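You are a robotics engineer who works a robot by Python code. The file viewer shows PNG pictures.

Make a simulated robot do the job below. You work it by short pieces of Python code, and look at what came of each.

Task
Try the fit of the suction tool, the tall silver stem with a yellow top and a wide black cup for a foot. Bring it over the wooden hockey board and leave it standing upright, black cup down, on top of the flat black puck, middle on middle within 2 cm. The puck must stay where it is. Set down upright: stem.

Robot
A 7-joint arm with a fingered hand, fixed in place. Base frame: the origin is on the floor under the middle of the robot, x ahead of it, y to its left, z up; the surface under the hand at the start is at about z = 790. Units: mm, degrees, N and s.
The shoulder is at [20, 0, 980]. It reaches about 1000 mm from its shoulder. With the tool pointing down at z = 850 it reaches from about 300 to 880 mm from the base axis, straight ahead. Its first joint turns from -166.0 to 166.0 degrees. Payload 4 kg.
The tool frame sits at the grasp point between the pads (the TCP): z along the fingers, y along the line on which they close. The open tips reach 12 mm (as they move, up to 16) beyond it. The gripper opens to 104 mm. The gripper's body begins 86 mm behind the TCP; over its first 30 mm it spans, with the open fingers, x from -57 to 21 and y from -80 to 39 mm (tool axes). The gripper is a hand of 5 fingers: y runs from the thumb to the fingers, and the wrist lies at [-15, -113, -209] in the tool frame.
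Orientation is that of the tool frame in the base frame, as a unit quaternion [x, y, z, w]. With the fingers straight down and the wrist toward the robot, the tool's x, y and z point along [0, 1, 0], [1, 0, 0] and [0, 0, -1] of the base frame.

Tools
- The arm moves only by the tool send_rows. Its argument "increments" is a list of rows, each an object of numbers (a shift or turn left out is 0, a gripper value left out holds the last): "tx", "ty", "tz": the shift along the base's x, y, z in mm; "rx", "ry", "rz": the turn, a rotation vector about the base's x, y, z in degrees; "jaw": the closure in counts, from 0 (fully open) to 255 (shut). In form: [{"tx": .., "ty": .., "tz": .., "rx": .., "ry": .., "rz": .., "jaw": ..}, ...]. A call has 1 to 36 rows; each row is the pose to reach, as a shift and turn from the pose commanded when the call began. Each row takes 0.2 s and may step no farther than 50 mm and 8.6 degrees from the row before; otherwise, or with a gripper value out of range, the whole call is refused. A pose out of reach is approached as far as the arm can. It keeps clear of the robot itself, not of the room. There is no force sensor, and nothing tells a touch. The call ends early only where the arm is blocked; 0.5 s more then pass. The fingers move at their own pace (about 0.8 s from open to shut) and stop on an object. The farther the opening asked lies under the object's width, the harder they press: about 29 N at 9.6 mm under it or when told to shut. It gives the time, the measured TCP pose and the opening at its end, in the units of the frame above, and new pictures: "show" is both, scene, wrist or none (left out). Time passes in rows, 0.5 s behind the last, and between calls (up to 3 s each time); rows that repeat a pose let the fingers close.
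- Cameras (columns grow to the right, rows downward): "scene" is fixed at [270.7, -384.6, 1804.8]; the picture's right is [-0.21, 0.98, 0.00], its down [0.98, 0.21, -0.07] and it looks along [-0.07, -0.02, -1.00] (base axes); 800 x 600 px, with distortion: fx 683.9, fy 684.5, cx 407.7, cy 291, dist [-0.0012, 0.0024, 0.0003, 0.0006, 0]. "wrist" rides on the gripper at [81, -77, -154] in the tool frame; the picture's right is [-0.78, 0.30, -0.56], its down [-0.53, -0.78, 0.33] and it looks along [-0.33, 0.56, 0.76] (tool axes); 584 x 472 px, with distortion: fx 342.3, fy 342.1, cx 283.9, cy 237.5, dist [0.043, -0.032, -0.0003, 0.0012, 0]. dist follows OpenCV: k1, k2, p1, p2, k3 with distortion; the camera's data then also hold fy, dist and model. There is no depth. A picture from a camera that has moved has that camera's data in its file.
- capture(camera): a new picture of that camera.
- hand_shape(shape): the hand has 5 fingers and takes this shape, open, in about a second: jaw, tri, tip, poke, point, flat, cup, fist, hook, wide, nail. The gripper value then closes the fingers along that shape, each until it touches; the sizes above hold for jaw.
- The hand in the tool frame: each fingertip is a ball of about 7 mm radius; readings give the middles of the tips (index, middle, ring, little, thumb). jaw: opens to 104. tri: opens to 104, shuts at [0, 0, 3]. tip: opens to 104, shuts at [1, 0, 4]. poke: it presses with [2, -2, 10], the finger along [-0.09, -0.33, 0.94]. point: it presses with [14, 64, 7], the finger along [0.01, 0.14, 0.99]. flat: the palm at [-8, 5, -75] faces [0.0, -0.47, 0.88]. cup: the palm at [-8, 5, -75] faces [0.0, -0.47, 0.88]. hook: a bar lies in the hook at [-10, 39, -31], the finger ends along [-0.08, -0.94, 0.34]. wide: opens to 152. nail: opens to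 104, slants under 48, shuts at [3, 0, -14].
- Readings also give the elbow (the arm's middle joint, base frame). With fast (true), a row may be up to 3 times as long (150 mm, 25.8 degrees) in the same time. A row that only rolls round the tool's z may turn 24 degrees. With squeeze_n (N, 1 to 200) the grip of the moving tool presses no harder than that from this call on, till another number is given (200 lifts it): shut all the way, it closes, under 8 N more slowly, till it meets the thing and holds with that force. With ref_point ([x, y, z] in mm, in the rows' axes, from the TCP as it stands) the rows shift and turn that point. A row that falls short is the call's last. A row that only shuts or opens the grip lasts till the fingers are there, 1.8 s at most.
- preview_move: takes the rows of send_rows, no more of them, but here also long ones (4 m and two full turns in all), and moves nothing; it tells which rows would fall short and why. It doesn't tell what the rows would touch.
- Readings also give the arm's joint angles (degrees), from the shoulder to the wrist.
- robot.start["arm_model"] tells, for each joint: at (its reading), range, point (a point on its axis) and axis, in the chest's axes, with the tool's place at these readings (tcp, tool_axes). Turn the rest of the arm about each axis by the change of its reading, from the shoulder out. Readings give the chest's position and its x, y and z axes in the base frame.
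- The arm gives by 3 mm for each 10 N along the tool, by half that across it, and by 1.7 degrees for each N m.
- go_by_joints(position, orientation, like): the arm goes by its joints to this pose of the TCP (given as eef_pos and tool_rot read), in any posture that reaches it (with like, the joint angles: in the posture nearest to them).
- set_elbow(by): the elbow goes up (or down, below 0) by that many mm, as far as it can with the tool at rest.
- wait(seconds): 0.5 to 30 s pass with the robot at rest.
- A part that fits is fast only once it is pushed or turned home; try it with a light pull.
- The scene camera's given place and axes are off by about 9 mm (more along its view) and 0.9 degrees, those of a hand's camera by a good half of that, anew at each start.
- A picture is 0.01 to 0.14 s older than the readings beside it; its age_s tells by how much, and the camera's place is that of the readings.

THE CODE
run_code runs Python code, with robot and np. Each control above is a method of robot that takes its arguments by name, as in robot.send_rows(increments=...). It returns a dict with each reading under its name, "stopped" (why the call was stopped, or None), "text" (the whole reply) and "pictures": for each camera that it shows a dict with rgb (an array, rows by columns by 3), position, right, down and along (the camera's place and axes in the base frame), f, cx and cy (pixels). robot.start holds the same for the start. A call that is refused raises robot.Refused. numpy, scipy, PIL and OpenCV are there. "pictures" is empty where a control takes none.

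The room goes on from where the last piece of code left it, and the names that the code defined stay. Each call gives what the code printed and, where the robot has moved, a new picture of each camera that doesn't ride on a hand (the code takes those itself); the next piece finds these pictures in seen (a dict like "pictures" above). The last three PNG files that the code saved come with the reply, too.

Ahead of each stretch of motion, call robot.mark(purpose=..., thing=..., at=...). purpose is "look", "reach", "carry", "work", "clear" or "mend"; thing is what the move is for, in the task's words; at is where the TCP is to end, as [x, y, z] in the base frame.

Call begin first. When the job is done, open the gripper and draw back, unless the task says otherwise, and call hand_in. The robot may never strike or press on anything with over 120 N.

Request:
begin()

```text
The code runs in /workdir/runs/start0.
time: 0.0
eef_pos: [-18.7, -452.7, 1046.8]
tool_rot: [0.707, 0.707, 0.001, 0.0]
grip_width: 103.9
shape: jaw
fingertips: [[5.4, 58.1, 3.0], [-11.1, 58.7, 3.8], [-28.0, 59.3, -0.3], [-42.8, 57.3, -19.0], [-0.1, -58.6, 2.1]]
joint angles: [109.3, 18.6, 1.7, 84.3, 34.5, 90.0, -111.6]
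elbow: [-22.8, -112.9, 1342.2]
chest position: [0.3, 0.7, 980.2]
chest axes: [[1.0, -0.0004, 0.0], [0.0004, 1.0, 0.0], [0.0, 0.0, 1.0]]
at 0 s; pictures: scene
```

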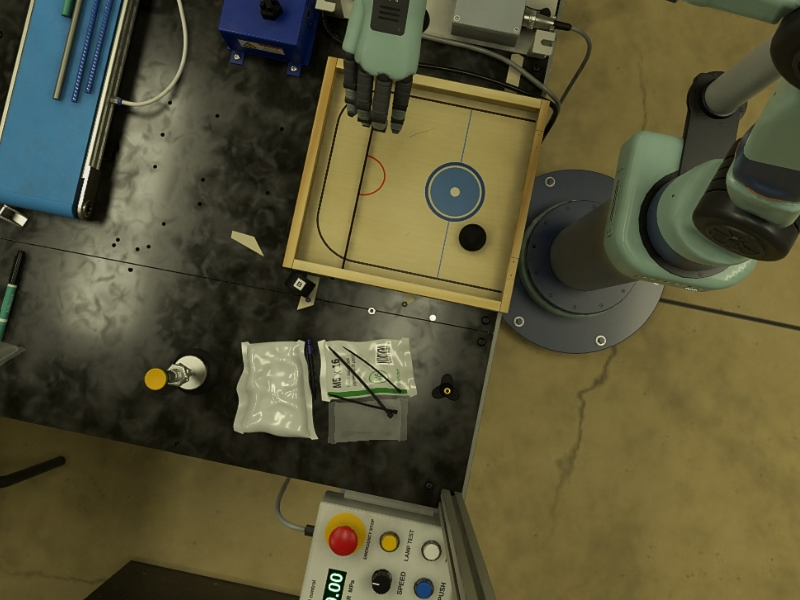

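```python
import numpy as np, cv2, json
from PIL import Image
s=robot.start
for k,v in s.items():
    if k!='pictures': print(k, v)
p=s['pictures']['scene']
print({k:v for k,v in p.items() if k!='rgb'})
im=p['rgb']
def crop(im,x0,y0,x1,y1,k,name):
    c=cv2.resize(im[y0:y1,x0:x1],None,fx=k,fy=k,interpolation=cv2.INTER_CUBIC)
    Image.fromarray(c).save(name)
crop(im,120,320,240,420,8,'a.png')
crop(im,270,40,570,330,3,'b.png')
w=robot.capture(camera='wrist')
print(w.keys()); print(w['text'])
pw=w['pictures']['wrist']
print({k:v for k,v in pw.items() if k!='rgb'})
Image.fromarray(pw['rgb']).save('w.png')
```

```text
stopped None
text time: 0.0
eef_pos: [-18.7, -452.7, 1046.8]
tool_rot: [0.707, 0.707, 0.001, 0.0]
grip_width: 103.9
shape: jaw
fingertips: [[5.4, 58.1, 3.0], [-11.1, 58.7, 3.8], [-28.0, 59.3, -0.3], [-42.8, 57.3, -19.0], [-0.1, -58.6, 2.1]]
joint angles: [109.3, 18.6, 1.7, 84.3, 34.5, 90.0, -111.6]
elbow: [-22.8, -112.9, 1342.2]
chest position: [0.3, 0.7, 980.2]
chest axes: [[1.0, -0.0004, 0.0], [0.0004, 1.0, 0.0], [0.0, 0.0, 1.0]]
time 0.0
eef_pos [-18.7, -452.7, 1046.8]
tool_rot [0.707, 0.707, 0.001, 0.0]
grip_width 103.9
shape jaw
fingertips [[5.4, 58.1, 3.0], [-11.1, 58.7, 3.8], [-28.0, 59.3, -0.3], [-42.8, 57.3, -19.0], [-0.1, -58.6, 2.1]]
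joint angles [109.3, 18.6, 1.7, 84.3, 34.5, 90.0, -111.6]
elbow [-22.8, -112.9, 1342.2]
chest position [0.3, 0.7, 980.2]
chest axes [[1.0, -0.0004, 0.0], [0.0004, 1.0, 0.0], [0.0, 0.0, 1.0]]
arm_model {'at': [109.27, 18.6, 1.66, 84.26, 34.47, 89.96, -111.64], 'range': [[-164.0, 164.0], [-84.0, 118.0], [-147.0, 147.0], [2.0, 152.0], [-164.0, 164.0], [-115.0, 115.0], [-172.0, 172.0]], 'point': [[20.0, 0.0, -190.0], [20.0, 0.0, 0.0], [8.0, -34.3, 108.0], [-20.0, -114.4, 360.2], [-55.8, -227.4, 333.1], [-131.9, -467.6, 275.6], [-89.8, -467.6, 219.7]], 'axis': [[0.0, 0.0, -1.0], [0.944, -0.33, 0.0], [-0.1052, -0.3011, 0.9478], [0.9526, -0.304, 0.0092], [-0.2945, -0.9294, -0.2224], [0.7422, -0.369, 0.5594], [0.6018, -0.0003, -0.7987]], 'slides': [False, False, False, False, False, False, False], 'tcp': [-18.4, -452.6, 66.4], 'tool_axes': [[0.0003, 1.0, -0.0001], [1.0, -0.0003, 0.0], [0.0, -0.0001, -1.0]]}
{'position': array([ 270.7, -384.6, 1804.8]), 'right': array([-0.2104,  0.9776,  0.    ]), 'down': array([ 0.9751,  0.2099, -0.0723]), 'along': array([-0.0707, -0.0152, -0.9974]), 'f': 683.9, 'cx': 407.7, 'cy': 291.0, 'fy': 684.5, 'dist': array([-0.0012,  0.0024,  0.0003,  0.0006,  0.    ]), 'model': 'radial', 'age_s': 0.043}
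dict_keys(['stopped', 'text', 'taken', 'pictures'])
taken
{'position': array([ -94.6, -372.4, 1201.3]), 'right': array([ 0.2949, -0.7764,  0.5571]), 'down': array([-0.7767, -0.5342, -0.3334]), 'along': array([ 0.5565, -0.3345, -0.7606]), 'f': 342.3, 'cx': 283.9, 'cy': 237.5, 'fy': 342.1, 'dist': array([ 0.043 , -0.032 , -0.0003,  0.0012,  0.    ]), 'model': 'radial', 'age_s': 0.039}
at 0 s; pictures: a.png, b.png, w.png
```

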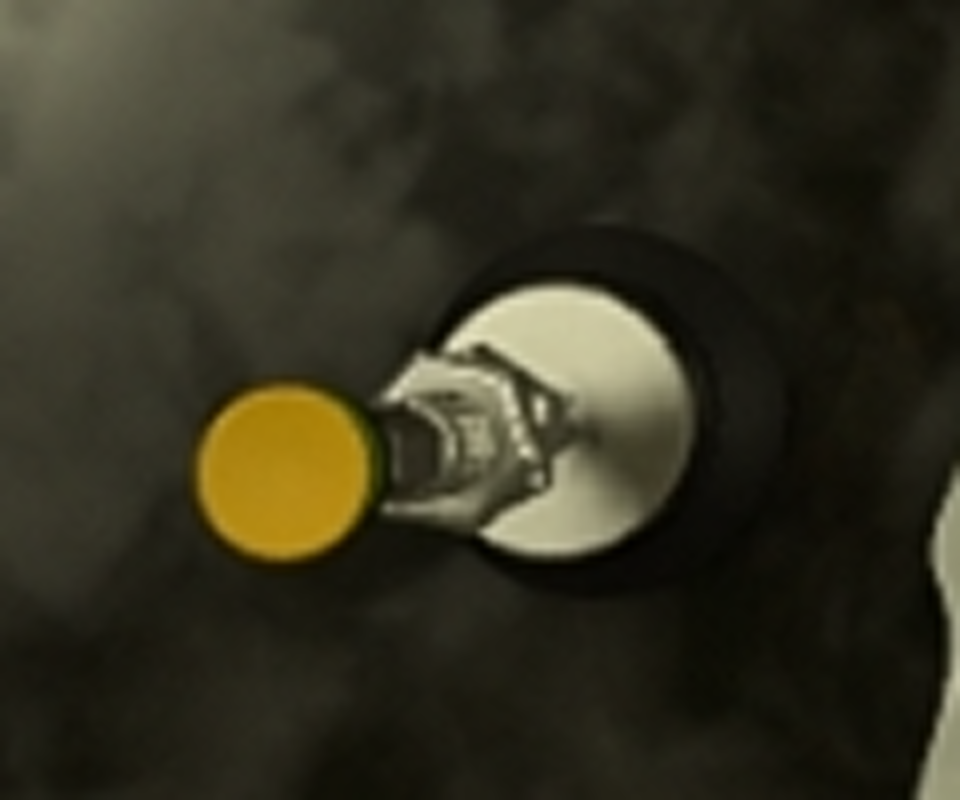

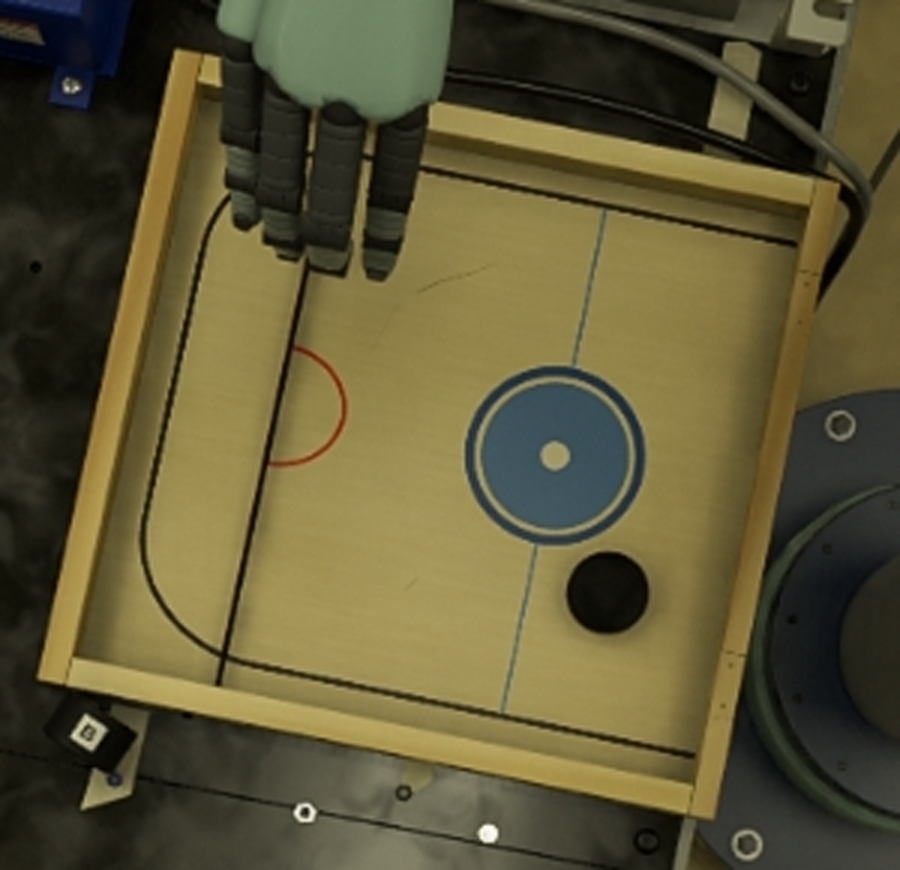

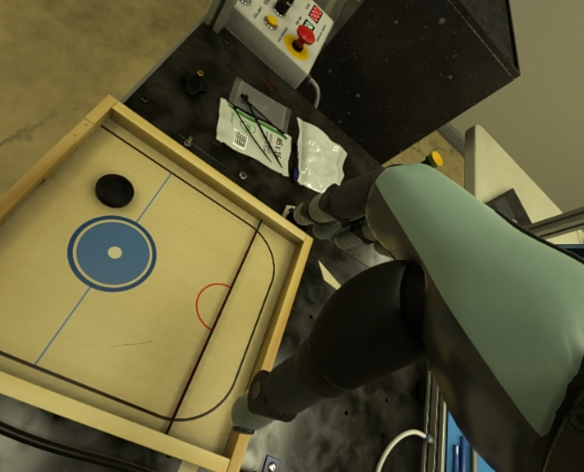

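```python
def ray(p,u,v):
    K=np.array([[p['f'],0,p['cx']],[0,p['fy'],p['cy']],[0,0,1]])
    x,y=cv2.undistortPoints(np.array([[[u,v]]],float),K,np.array(p['dist']))[0,0]
    d=x*np.array(p['right'])+y*np.array(p['down'])+np.array(p['along'])
    return np.array(p['position'],float), d/np.linalg.norm(d)
def onz(p,u,v,z):
    o,d=ray(p,u,v); return o+d*(z-o[2])/d[2]
def proj(p,X):
    K=np.array([[p['f'],0,p['cx']],[0,p['fy'],p['cy']],[0,0,1]])
    R=np.array([p['right'],p['down'],p['along']])
    Xc=(np.atleast_2d(X)-p['position'])@R.T
    return cv2.projectPoints(Xc,np.zeros(3),np.zeros(3),K,np.array(p['dist']))[0][:,0]
def tri(*rs):
    A=np.zeros((3,3));b=np.zeros(3)
    for o,d in rs:
        M=np.eye(3)-np.outer(d,d);A+=M;b+=M@o
    X=np.linalg.solve(A,b)
    return X,[float(np.linalg.norm(np.cross(X-o,d))) for o,d in rs]
ps=p
crop(pw['rgb'],380,120,480,200,8,'a.png')
crop(pw['rgb'],40,80,340,320,3,'b.png')
print('top',tri(ray(ps,155.5,379),ray(pw,435,159)))
print('puck',tri(ray(ps,472.5,237.3),ray(pw,114,189)))
print('ctr',tri(ray(ps,455,191.7),ray(pw,115,252.5)))
print('corner',tri(ray(ps,508.5,312.5),ray(pw,109,95)))
print('corner2',tri(ray(ps,283,266),ray(pw,313,239)))
for z in (780,790,800): print(z,onz(ps,195.5,371,z))
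```

```text
top (array([ 382.22364459, -678.26813901,  957.04245054]), [0.2300281851753668, 0.2300281851753325])
puck (array([ 105.11736693, -324.66424113,  821.97681565]), [0.4658356042585301, 0.4658356042584776])
ctr (array([  43.87749676, -363.35697702,  817.42339188]), [0.7144902820140541, 0.7144902820140809])
corner (array([ 202.11562554, -255.78019356,  831.70679465]), [3.0492828304580386, 3.0492828304580977])
corner2 (array([ 204.3553848 , -581.09473743,  831.6318408 ]), [0.3503161280141891, 0.3503161280140785])
780 [ 381.34653283 -684.32386587  780.        ]
790 [ 380.26684379 -681.39915992  790.        ]
800 [ 379.18715475 -678.47445397  800.        ]
at 0 s; pictures: a.png, b.png
```

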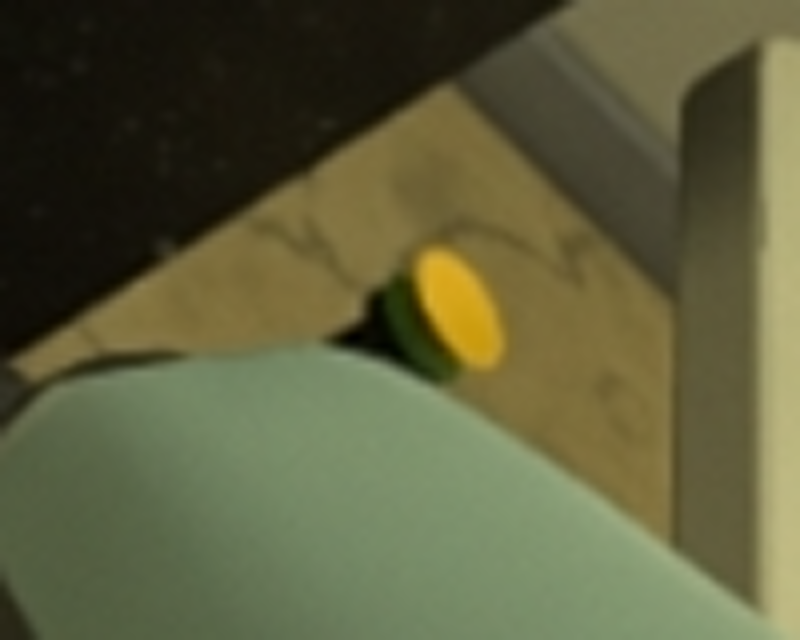

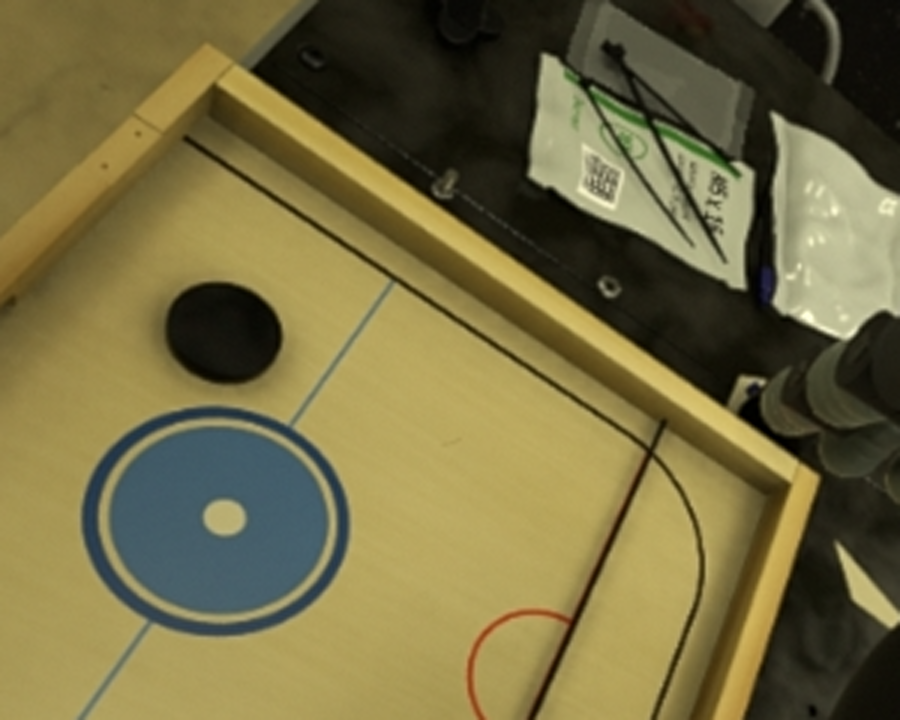

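```python
from scipy.spatial.transform import Rotation as Rot
def pose(r): return np.array(r['eef_pos'],float), Rot.from_quat(r['tool_rot'])
P0,R0=pose(s)
tips=np.array(s['fingertips']); tw=P0+R0.apply(tips)
def overlay(p,X,box,k,name,rad=None):
    x0,y0,x1,y1=box
    c=cv2.resize(p['rgb'][y0:y1,x0:x1],None,fx=k,fy=k,interpolation=cv2.INTER_CUBIC).copy()
    for x,(u,v) in zip(np.atleast_2d(X),proj(p,X)):
        q=(int((u-x0+.5)*k),int((v-y0+.5)*k))
        cv2.circle(c,q,2,(255,0,0),-1)
        if rad: cv2.circle(c,q,int(k*rad*p['f']/((x-p['position'])@p['along'])),(255,0,0),1)
    Image.fromarray(c).save(name)
overlay(ps,tw,(330,60,430,150),8,'a.png',7)
overlay(pw,tw,(200,160,420,460),3,'b.png',7)
for yaw in (-30,-45,-60):
    def row(X,y): 
        d=np.array(X)-P0; return dict(tx=d[0],ty=d[1],tz=d[2],rz=y)
    r=robot.preview_move(increments=[row([270,-615,1035],yaw),row([381,-679,1000],yaw),row([381,-679,930],yaw),row([381,-679,1010],yaw),row([105,-325,1010],yaw),row([105,-325,950],yaw),row([105,-325,1050],yaw)])
    print(yaw,r['text'])
```

```text
-30 every row is in reach
fingertips at the last pose, as now bent (base frame): [[159.0, -349.0, 1047.0], [151.0, -364.0, 1046.0], [142.0, -379.0, 1050.0], [133.0, -391.0, 1069.0], [54.0, -295.0, 1048.0]]
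-45 every row is in reach
fingertips at the last pose, as now bent (base frame): [[151.0, -362.0, 1047.0], [139.0, -374.0, 1046.0], [127.0, -386.0, 1050.0], [115.0, -396.0, 1069.0], [64.0, -283.0, 1048.0]]
-60 every row is in reach
fingertips at the last pose, as now bent (base frame): [[139.0, -372.0, 1047.0], [125.0, -382.0, 1046.0], [111.0, -390.0, 1050.0], [97.0, -396.0, 1069.0], [76.0, -274.0, 1048.0]]
at 0 s; pictures: scene, a.png, b.png
```

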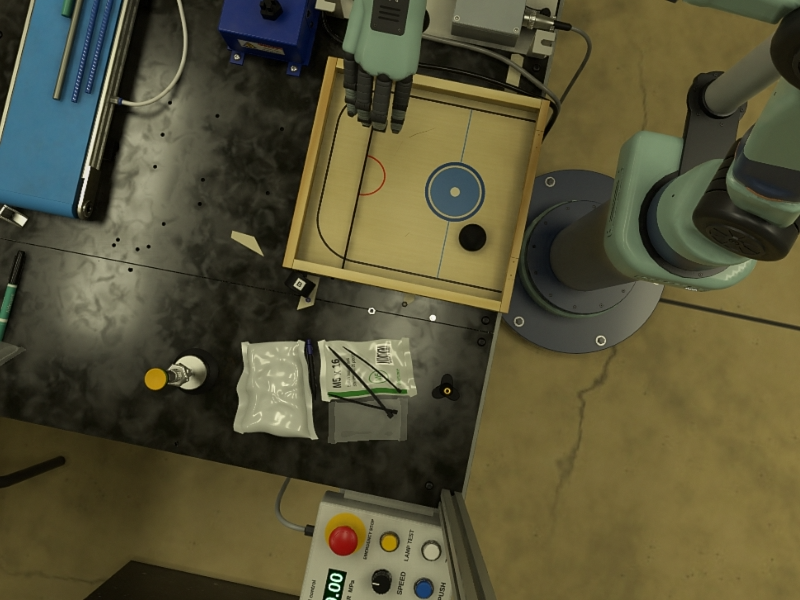

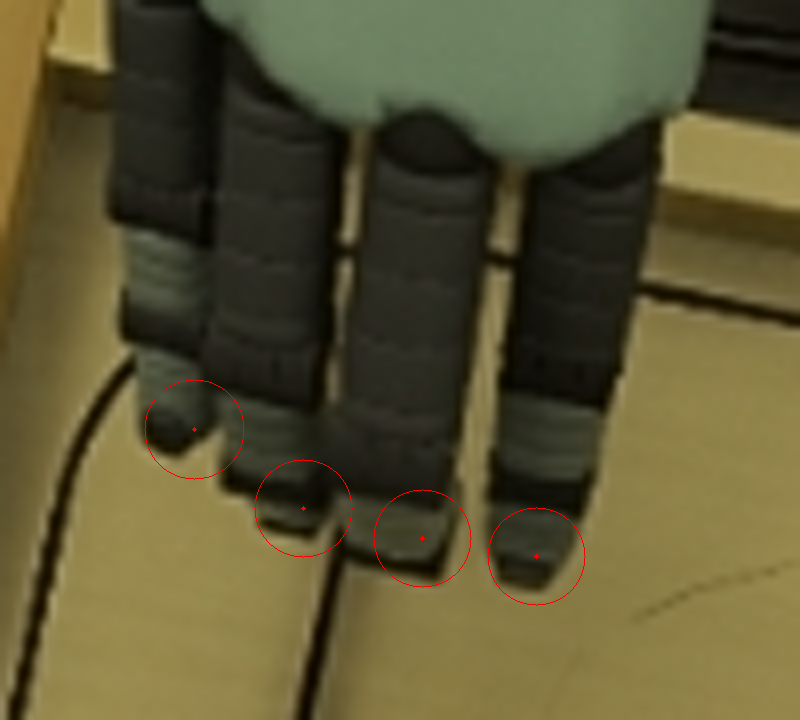

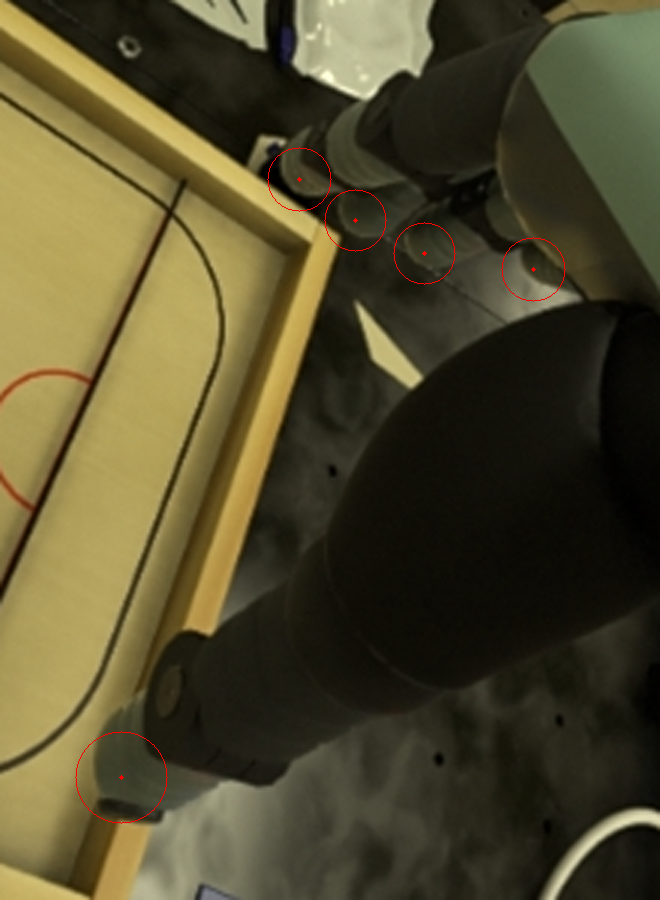

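```python
cmdP=P0.copy(); cmdYaw=0.0
def path_rows(pts,yaws=None,jaws=None,vmax=40,wmax=7,nmin=2,smooth=True):
    # smooth path from the commanded pose through pts
    from scipy.interpolate import PchipInterpolator
    pts=np.vstack([cmdP]+[np.array(q,float) for q in pts])
    yaws=np.array([cmdYaw]+(list(yaws) if yaws is not None else [cmdYaw]*(len(pts)-1)),float)
    d=np.r_[0,np.cumsum(np.linalg.norm(np.diff(pts,axis=0),axis=1))]
    f=PchipInterpolator(d,np.c_[pts,yaws])
    for n in range(nmin,37):
        t=np.arange(n+1)/n
        u=(0.35*t+0.65*(1-np.cos(np.pi*t))/2) if smooth else t
        Q=f(u*d[-1])
        if np.linalg.norm(np.diff(Q[:,:3],axis=0),axis=1).max()<=vmax and np.abs(np.diff(Q[:,3])).max()<=wmax: break
    rows=[dict(tx=float(q[0]-cmdP[0]),ty=float(q[1]-cmdP[1]),tz=float(q[2]-cmdP[2]),rz=float(q[3]-cmdYaw)) for q in Q[1:]]
    if jaws is not None:
        for r_,uu in zip(rows,u[1:]): r_['jaw']=int(round(jaws[0]+(jaws[1]-jaws[0])*uu))
    return rows
def send(rows,**kw):
    global cmdP,cmdYaw
    r=robot.send_rows(increments=rows,**kw)
    l=rows[-1]
    cmdP=cmdP+np.array([l.get('tx',0),l.get('ty',0),l.get('tz',0)]); cmdYaw+=l.get('rz',0)
    print(r['text']); print('stopped',r['stopped'],'cmd',cmdP,cmdYaw)
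    return r
robot.mark(purpose='reach',thing='suction tool',at=[381,-679,935])
r1=send(path_rows([[275,-618,1015]],[-45],vmax=45),show='both')
w1=r1['pictures']['wrist']; s1=r1['pictures']['scene']
Image.fromarray(cv2.resize(w1['rgb'],None,fx=2,fy=2,interpolation=cv2.INTER_CUBIC)).save('w.png')
crop(w1['rgb'],140,130,300,290,6,'a.png')
```

```text
time: 2.7
eef_pos: [275.6, -616.7, 1017.7]
tool_rot: [0.923, 0.384, 0.001, -0.003]
grip_width: 103.9
shape: jaw
fingertips: [[5.4, 58.1, 3.0], [-11.1, 58.7, 3.8], [-28.0, 59.3, -0.3], [-42.8, 57.3, -19.0], [-0.1, -58.6, 2.1]]
joint angles: [70.9, 31.9, -3.9, 69.7, 26.0, 48.0, -41.0]
elbow: [86.6, -188.9, 1302.7]
joints allow a turn about the tool's z of: [130.0, -80.0]
chest position: [0.3, 0.7, 980.2]
chest axes: [[1.0, 0.0, 0.0], [0.0, 1.0, 0.0], [0.0, 0.0, 1.0]]
stopped None cmd [ 275. -618. 1015.] -44.99999999999999
at 3 s; pictures: scene, w.png, a.png
```

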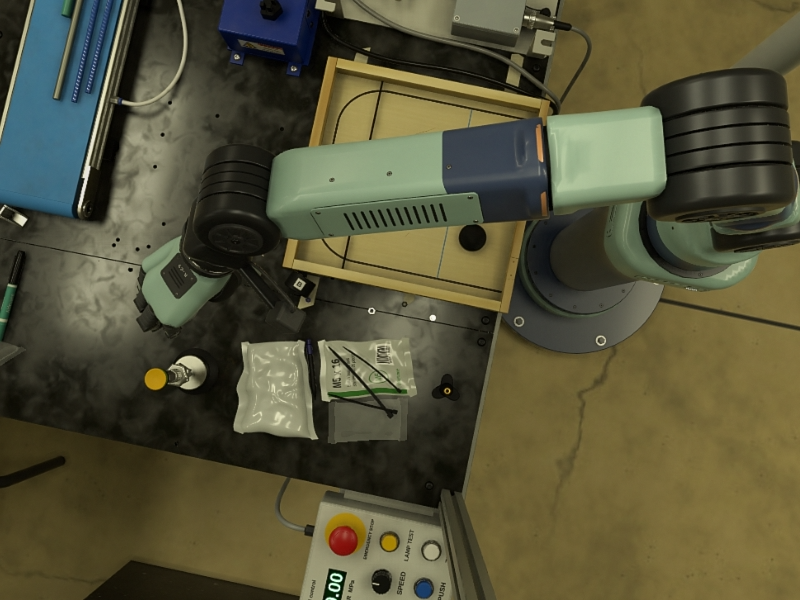

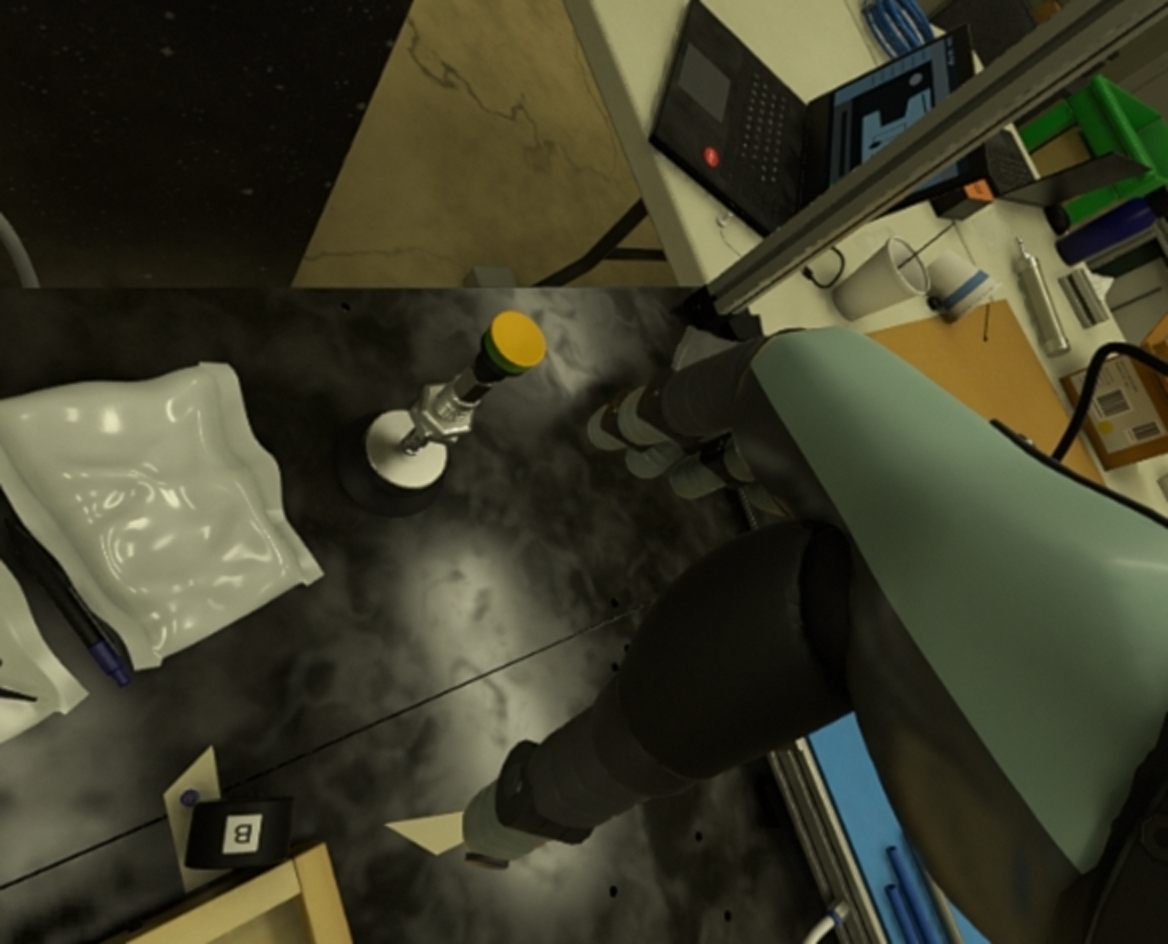

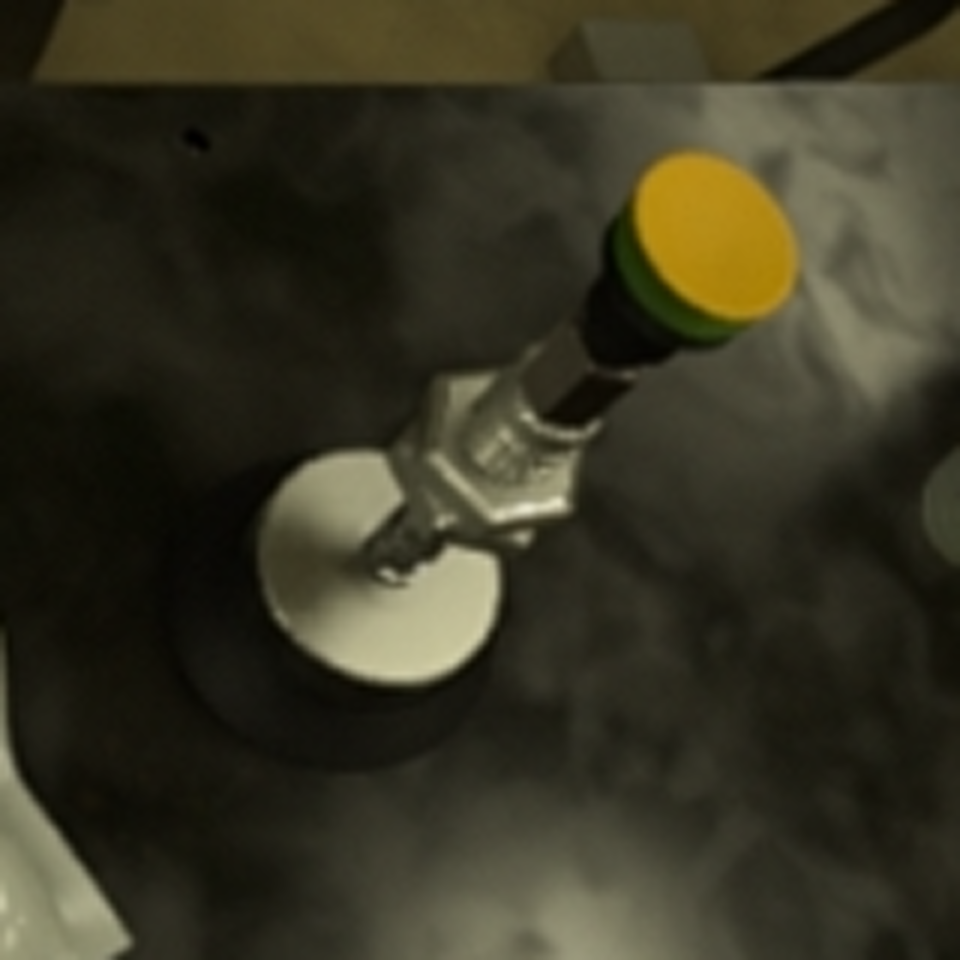

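```python
c=robot.capture(camera='wrist'); w1b=c['pictures']['wrist']
print({k:v for k,v in w1.items() if k!='rgb'}); print({k:v for k,v in w1b.items() if k!='rgb'})
def yellow(p,box):
    x0,y0,x1,y1=box
    a=p['rgb'][y0:y1,x0:x1].astype(float)
    a=cv2.resize(a,None,fx=8,fy=8,interpolation=cv2.INTER_CUBIC)
    m=((a[...,0]-a[...,2])>90)&(a[...,0]>120)
    n,l,st,ce=cv2.connectedComponentsWithStats(m.astype(np.uint8))
    i=1+np.argmax(st[1:,4]); cc=cv2.findContours((l==i).astype(np.uint8),0,1)[0][0]
    e=cv2.fitEllipse(cc)
    return np.array([x0+(e[0][0]+.5)/8-.5,y0+(e[0][1]+.5)/8-.5]),np.array(e[1])/8
ys=yellow(ps,(135,360,175,400)); y0_=yellow(pw,(415,140,455,180)); y1_=yellow(w1b,(235,145,285,195))
print(ys,y0_,y1_, yellow(w1,(235,145,285,195)))
print(tri(ray(ps,*ys[0]),ray(w1b,*y1_[0])))
print(tri(ray(pw,*y0_[0]),ray(w1b,*y1_[0])))
print(tri(ray(ps,*ys[0]),ray(pw,*y0_[0]),ray(w1b,*y1_[0])))
def gam(im,g=0.5): return (255*(im/255.)**g).astype(np.uint8)
crop(gam(w1b['rgb']),155,145,285,275,8,'a.png')
crop(gam(ps['rgb']),130,330,230,410,10,'b.png')
Image.fromarray(cv2.resize(gam(pw['rgb'],.7),None,fx=2,fy=2,interpolation=cv2.INTER_CUBIC)).save('w.png')
```

```text
{'position': array([ 278.4, -506.4, 1172. ]), 'right': array([-0.3371, -0.7614,  0.5538]), 'down': array([-0.9281,  0.17  , -0.3312]), 'along': array([ 0.1581, -0.6257, -0.7639]), 'f': 342.3, 'cx': 283.9, 'cy': 237.5, 'fy': 342.1, 'dist': array([ 0.043 , -0.032 , -0.0003,  0.0012,  0.    ]), 'model': 'radial', 'age_s': 0.041}
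{'position': array([ 278.4, -506.4, 1172. ]), 'right': array([-0.3371, -0.7614,  0.5538]), 'down': array([-0.9281,  0.17  , -0.3312]), 'along': array([ 0.1581, -0.6257, -0.7639]), 'f': 342.3, 'cx': 283.9, 'cy': 237.5, 'fy': 342.1, 'dist': array([ 0.043 , -0.032 , -0.0003,  0.0012,  0.    ]), 'model': 'radial', 'age_s': 0.041}
(array([154.93531036, 378.57584   ]), array([20.9536953 , 21.41404343])) (array([437.32527542, 158.0037365 ]), array([ 8.75060654, 17.8926487 ])) (array([258.89689064, 168.83889389]), array([22.80640221, 31.95626831])) (array([258.86196136, 168.83591843]), array([22.20149612, 31.31999397]))
(array([ 381.15218199, -675.98657099,  965.39703228]), [0.6149959077182169, 0.6149959077183759])
(array([ 384.44876167, -680.08063589,  959.68838695]), [0.11854417166968227, 0.11854417166964785])
(array([ 382.04662343, -678.071142  ,  961.4980598 ]), [0.8923174223579483, 0.5995554255380048, 1.3507639877343585])
at 3 s; pictures: a.png, b.png, w.png
```

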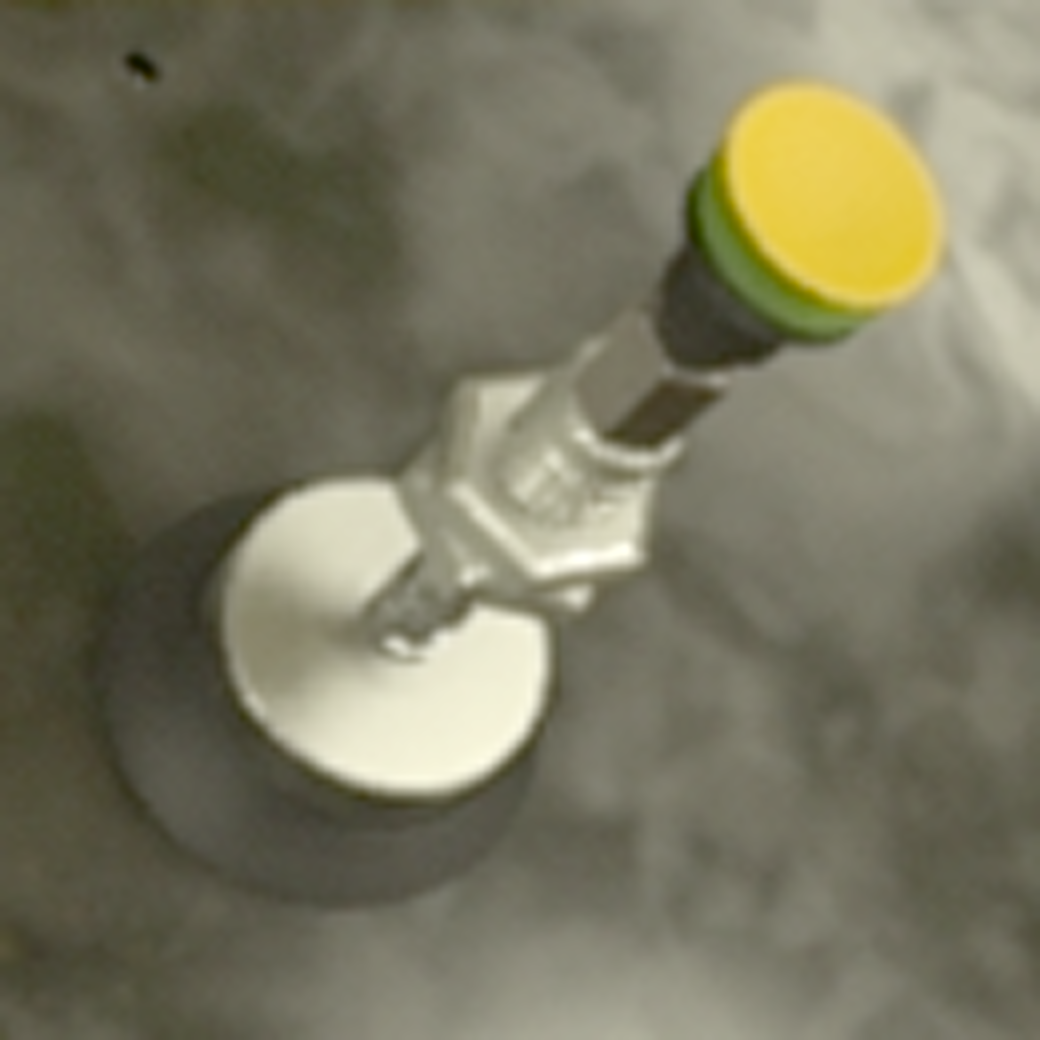

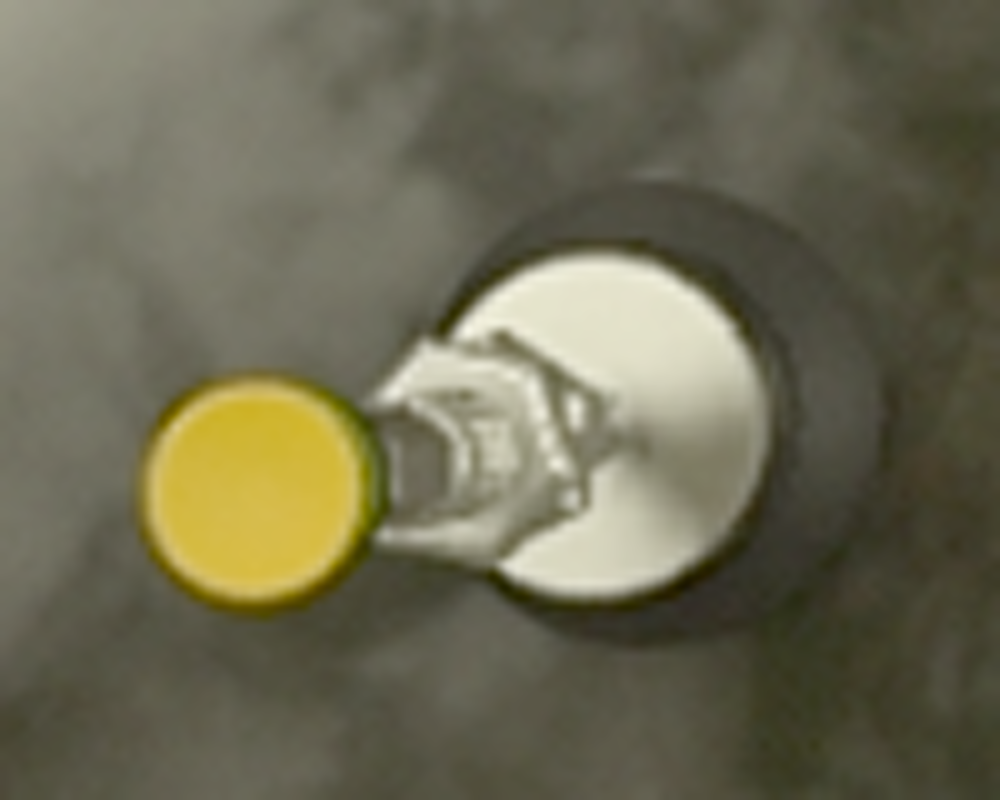

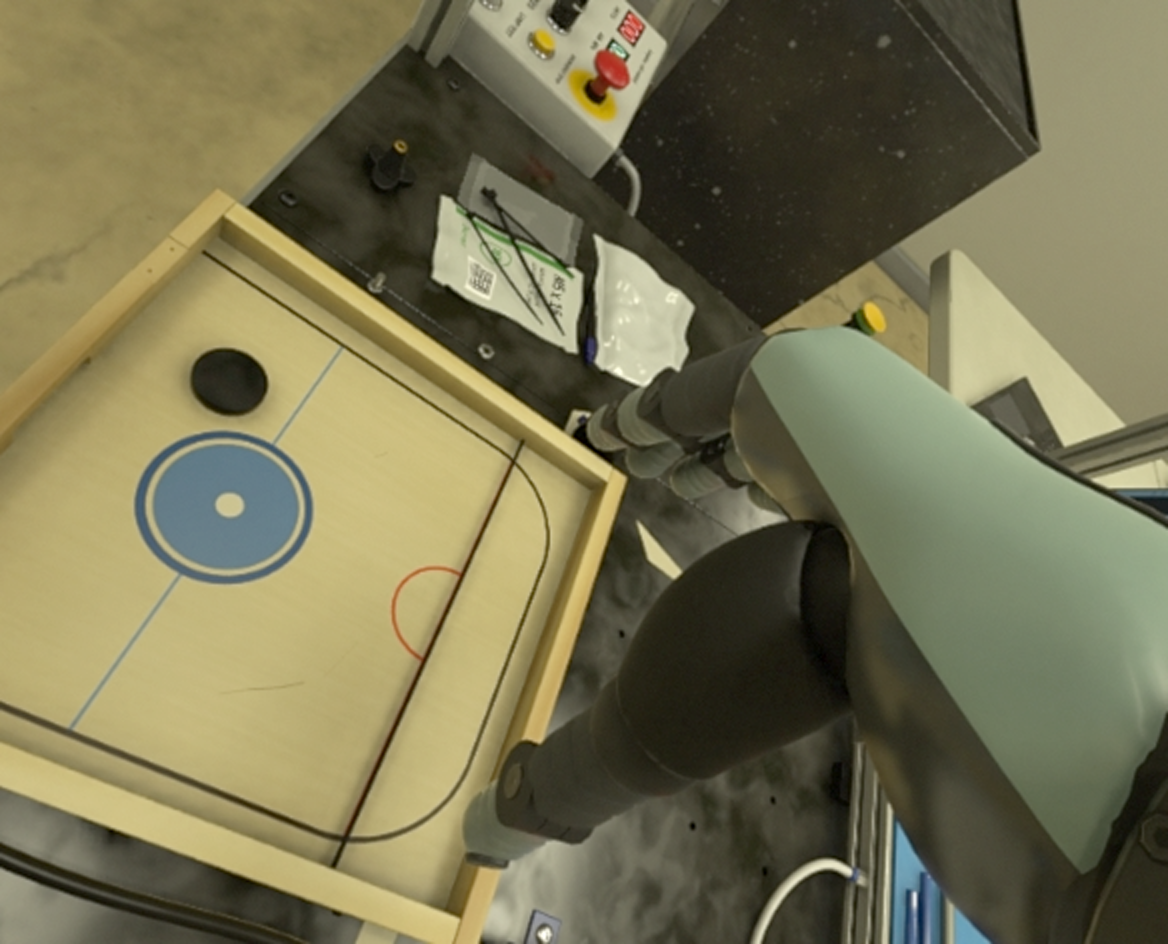

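```python
def rect(p,z,xr,yr,res=1.0):
    xs=np.arange(xr[0],xr[1],res); ys_=np.arange(yr[0],yr[1],res)
    Y,X=np.meshgrid(ys_,xs)
    P=np.c_[X.ravel(),Y.ravel(),np.full(X.size,z)].astype(float)
    R=np.array([p['right'],p['down'],p['along']]); Xc=(P-p['position'])@R.T
    x=Xc[:,0]/Xc[:,2]; y=Xc[:,1]/Xc[:,2]; k1,k2,p1,p2,k3=p['dist']; r2=x*x+y*y
    g=1+k1*r2+k2*r2**2
    u=p['f']*(x*g+2*p1*x*y+p2*(r2+2*x*x))+p['cx']; v=p['fy']*(y*g+p1*(r2+2*y*y)+2*p2*x*y)+p['cy']
    bad=(r2>1.6)|(Xc[:,2]<0); u[bad]=-10
    return cv2.remap(p['rgb'],u.reshape(X.shape).astype(np.float32),v.reshape(X.shape).astype(np.float32),cv2.INTER_CUBIC)
xr=(-150,550); yr=(-900,-200)
for nm,pp in (('a',ps),('b',pw),('w',w1b)):
    Image.fromarray(gam(rect(pp,790,xr,yr,0.7),.6)).save(nm+'.png')
```

```text
at 3 s; pictures: a.png, b.png, w.png
```

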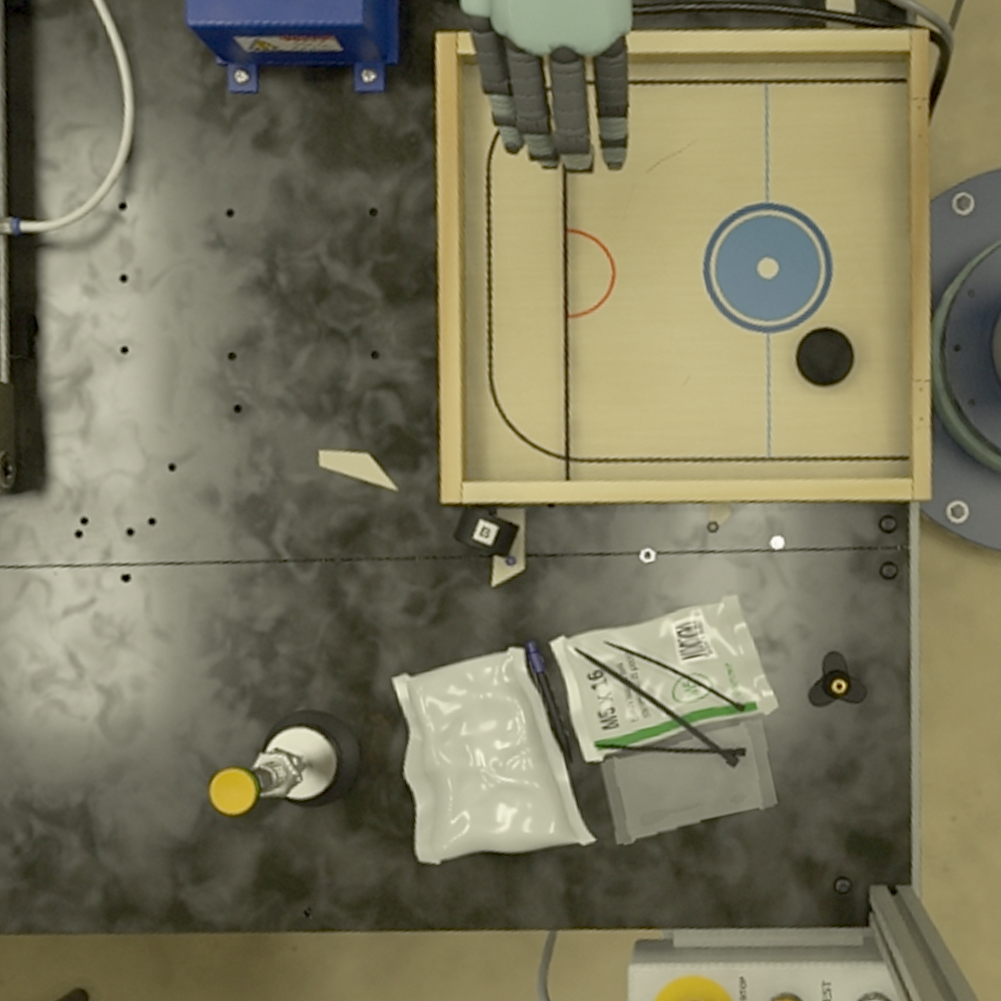

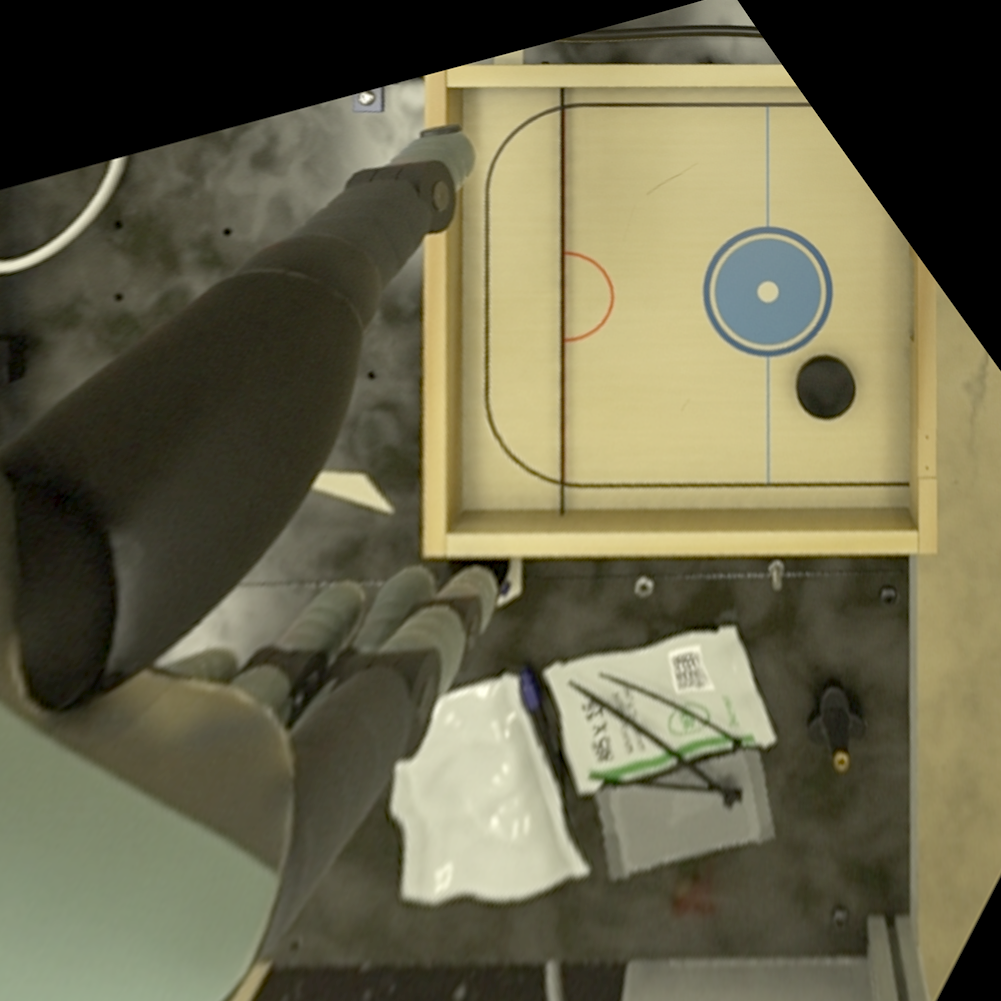

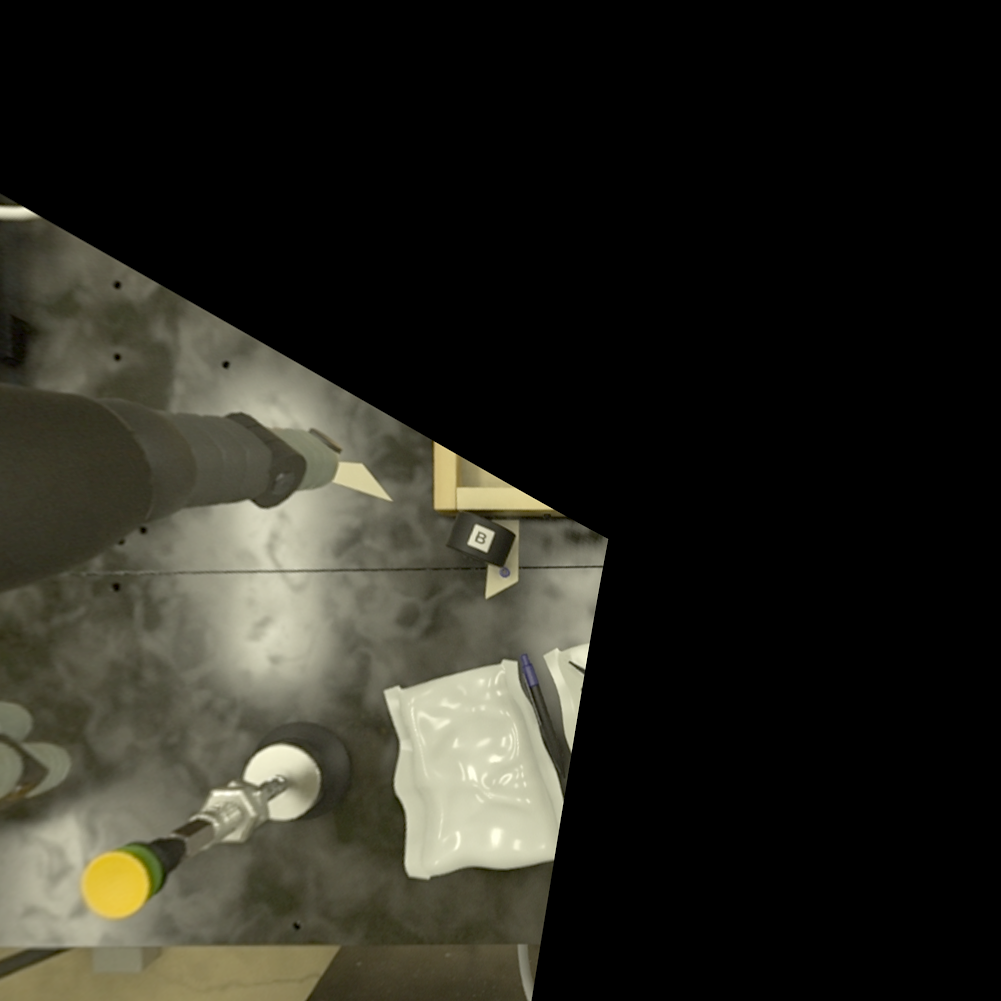

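```python
from scipy.optimize import least_squares
RECT={'s':rect(ps,790,xr,yr,0.7),'0':rect(pw,790,xr,yr,0.7),'1':rect(w1b,790,xr,yr,0.7)}
CAM={'s':ps,'0':pw,'1':w1b}
def r2px(k,c,r): return proj(CAM[k],np.array([xr[0]+r*.7,yr[0]+c*.7,790.]))[0]
def blob(k,c,r,sign=-1,h=7):
    g=RECT[k].astype(float).mean(2)
    for it in range(3):
        c0,r0=int(round(c)),int(round(r))
        a=g[r0-h:r0+h+1,c0-h:c0+h+1]*sign
        bg=np.median(np.r_[a[0],a[-1],a[:,0],a[:,-1]])
        wv=np.clip(a-bg-0.35*(a.max()-bg),0,None)
        yy,xx=np.mgrid[-h:h+1,-h:h+1]
        c,r=c0+(wv*xx).sum()/wv.sum(),r0+(wv*yy).sum()/wv.sum()
    return c,r
F={ # name: (plane, {cam:(c,r)}, refine)
'h1':('T',{'s':(123,206),'0':(118,225)},1),
'h2':('T',{'s':(230,213),'0':(227,232)},1),
'h3':('T',{'s':(124,278),'0':(119,297),'1':(117,285)},1),
'h4':('T',{'s':(125,350),'1':(117,357)},1),
'h5':('T',{'s':(232,356),'1':(226,365)},1),
'h6':('T',{'s':(375,355),'0':(371,375)},1),
'h7':('T',{'s':(126,578),'1':(116,587)},1),
'h8':('T',{'s':(152,521),'1':(143,530)},1),
'h9':('T',{'s':(308,913),'0':(295,944),'1':(297,926)},1),
'tp':('T',{'s':(398,491),'0':(393,514),'1':(393,501)},0),
'tp2':('T',{'s':(492,587),'1':(486,599)},0),
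'sc1':(None,{'s':(889,570),'0':(888,595)},0),
'sc2':(None,{'s':(843,885),'0':(840,915)},0),
'nut':(None,{'s':(647,555),'0':(644,586)},0),
'B':(None,{'s':(484.5,531),'1':(481,538)},0),
'knob':(None,{'s':(839,686),'0':(841,761)},0),
'dot':('B',{'s':(768,268),'0':(768,292)},2),
'b1':('B',{'s':(767,81),'0':(767.5,104.5)},0),
'b2':('B',{'s':(769.5,458.5),'0':(768.5,484.5)},0),
'b3':('B',{'s':(567.5,459),'0':(562.5,484)},0),
'b4':('B',{'s':(566,230.5),'0':(562.5,253.5)},0),
'b5':('B',{'s':(566.5,316.5),'0':(562.5,340.5)},0),
'rim':(None,{'s':(441,503),'0':(423,556),'1':(434,510)},0),
}
OBS=[]
for n,(pl,d,rf) in F.items():
    for k,(c,r) in d.items():
        if rf==1: c,r=blob(k,c,r)
        if rf==2: c,r=blob(k,c,r,1,16)
        OBS.append((n,k,r2px(k,c,r),0.3 if rf else 0.6))
PL={n:F[n][0] for n in F}
for k,y in (('s',ys),('0',y0_),('1',y1_)): OBS.append(('top',k,y[0],0.3))
PL['top']=None
OBS+= [('disc','s',np.array([189.6,372.2]),.5),('disc','1',np.array([202.8,224.1]),.5)]; PL['disc']=None
POSE={'0':pose(s),'1':pose(r1)}
def corr(p,dt,dr):
    q=dict(p); Rr=Rot.from_rotvec(np.radians(dr))
    q['position']=np.array(p['position'])+dt
    for a in ('right','down','along'): q[a]=Rr.apply(p[a])
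    return q
def cams(x):
    C={'s':corr(ps,x[0:3],x[3:6])}
    for i,k in enumerate(POSE):
        Rk=POSE[k][1]; e=x[14+6*i:20+6*i]
        C[k]=corr(CAM[k],Rk.apply(x[6:9])+e[:3],Rk.apply(x[9:12])+e[3:])
    return C
def BA(extra=None,verbose=True):
    names=list(PL); n0=14+6*len(POSE)
    X0=[]
    for n in names:
        X0.append(tri(*[ray(CAM[k],*uv) for m,k,uv,sg in OBS if m==n])[0])
    def res(x):
        C=cams(x); X=dict(zip(names,x[n0:].reshape(-1,3))); o=[]
        for n,k,uv,sg in OBS: o+=list((proj(C[k],X[n])[0]-uv)/sg)
        for n in names:
            if PL[n]=='T': o.append((X[n][2]-x[12])/.2)
            if PL[n]=='B': o.append((X[n][2]-x[13])/.2)
        o+=list((X['top']-X['disc'])[:2]/.4)
        o+=list(x[0:3]/np.array([4,4,7]))+list(x[3:6]/.52)+list(x[6:9]/3)+list(x[9:12]/.3)
        for i in range(len(POSE)): o+=list(x[14+6*i:17+6*i]/.5)+list(x[17+6*i:20+6*i]/.1)
        if extra: o+=extra(x,C,X)
        return np.array(o)
    x0=np.r_[np.zeros(12),800,805,np.zeros(6*len(POSE)),np.ravel(X0)]
    sol=least_squares(res,x0,loss='soft_l1',f_scale=2)
    x=sol.x; cov=np.linalg.inv(sol.jac.T@sol.jac); sd=np.sqrt(np.diag(cov))
    X=dict(zip(names,x[n0:].reshape(-1,3))); SD=dict(zip(names,sd[n0:].reshape(-1,3)))
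    if verbose:
        np.set_printoptions(precision=2,suppress=True)
        print('cost',sol.cost,len(sol.fun)-len(x)); print(x[:14]); print(sd[:14])
        for n in names:
            if PL[n] is None or n=='dot': print(n,X[n],SD[n])
    return x,cams(x),X
xb,C,XX=BA()
for n,k,uv,sg in OBS:
    e=proj(C[k],XX[n])[0]-uv
    if np.abs(e).max()>0.7: print(n,k,e)
```

```text
cost 7.125961963747663 52
[ -1.38  -1.    -0.01   0.09  -0.53  -0.36   1.07  -1.22   0.01   0.43
   0.2    0.02 792.5  795.2 ]
[3.03 3.   4.08 0.17 0.18 0.21 2.28 1.97 2.81 0.13 0.15 0.21 3.99 3.84]
sc1 [ 257.78 -277.36  792.08] [2.96 3.22 4.08]
sc2 [ 478.3  -310.7   790.75] [3.77 3.45 4.18]
nut [ 246.41 -445.54  797.52] [2.53 2.57 4.15]
B [ 230.11 -553.94  822.41] [ 2.42  2.64 10.78]
knob [ 336.53 -314.8   822.65] [3.09 3.14 3.94]
dot [  47.12 -360.76  795.18] [2.17 2.63 3.84]
rim [ 210.91 -585.29  815.91] [2.01 2.06 3.94]
top [ 387.07 -681.99  951.57] [2.5  2.17 3.47]
disc [ 386.95 -681.98  818.2 ] [2.56 2.2  4.34]
at 3 s; pictures: none, as the robot has not moved
```

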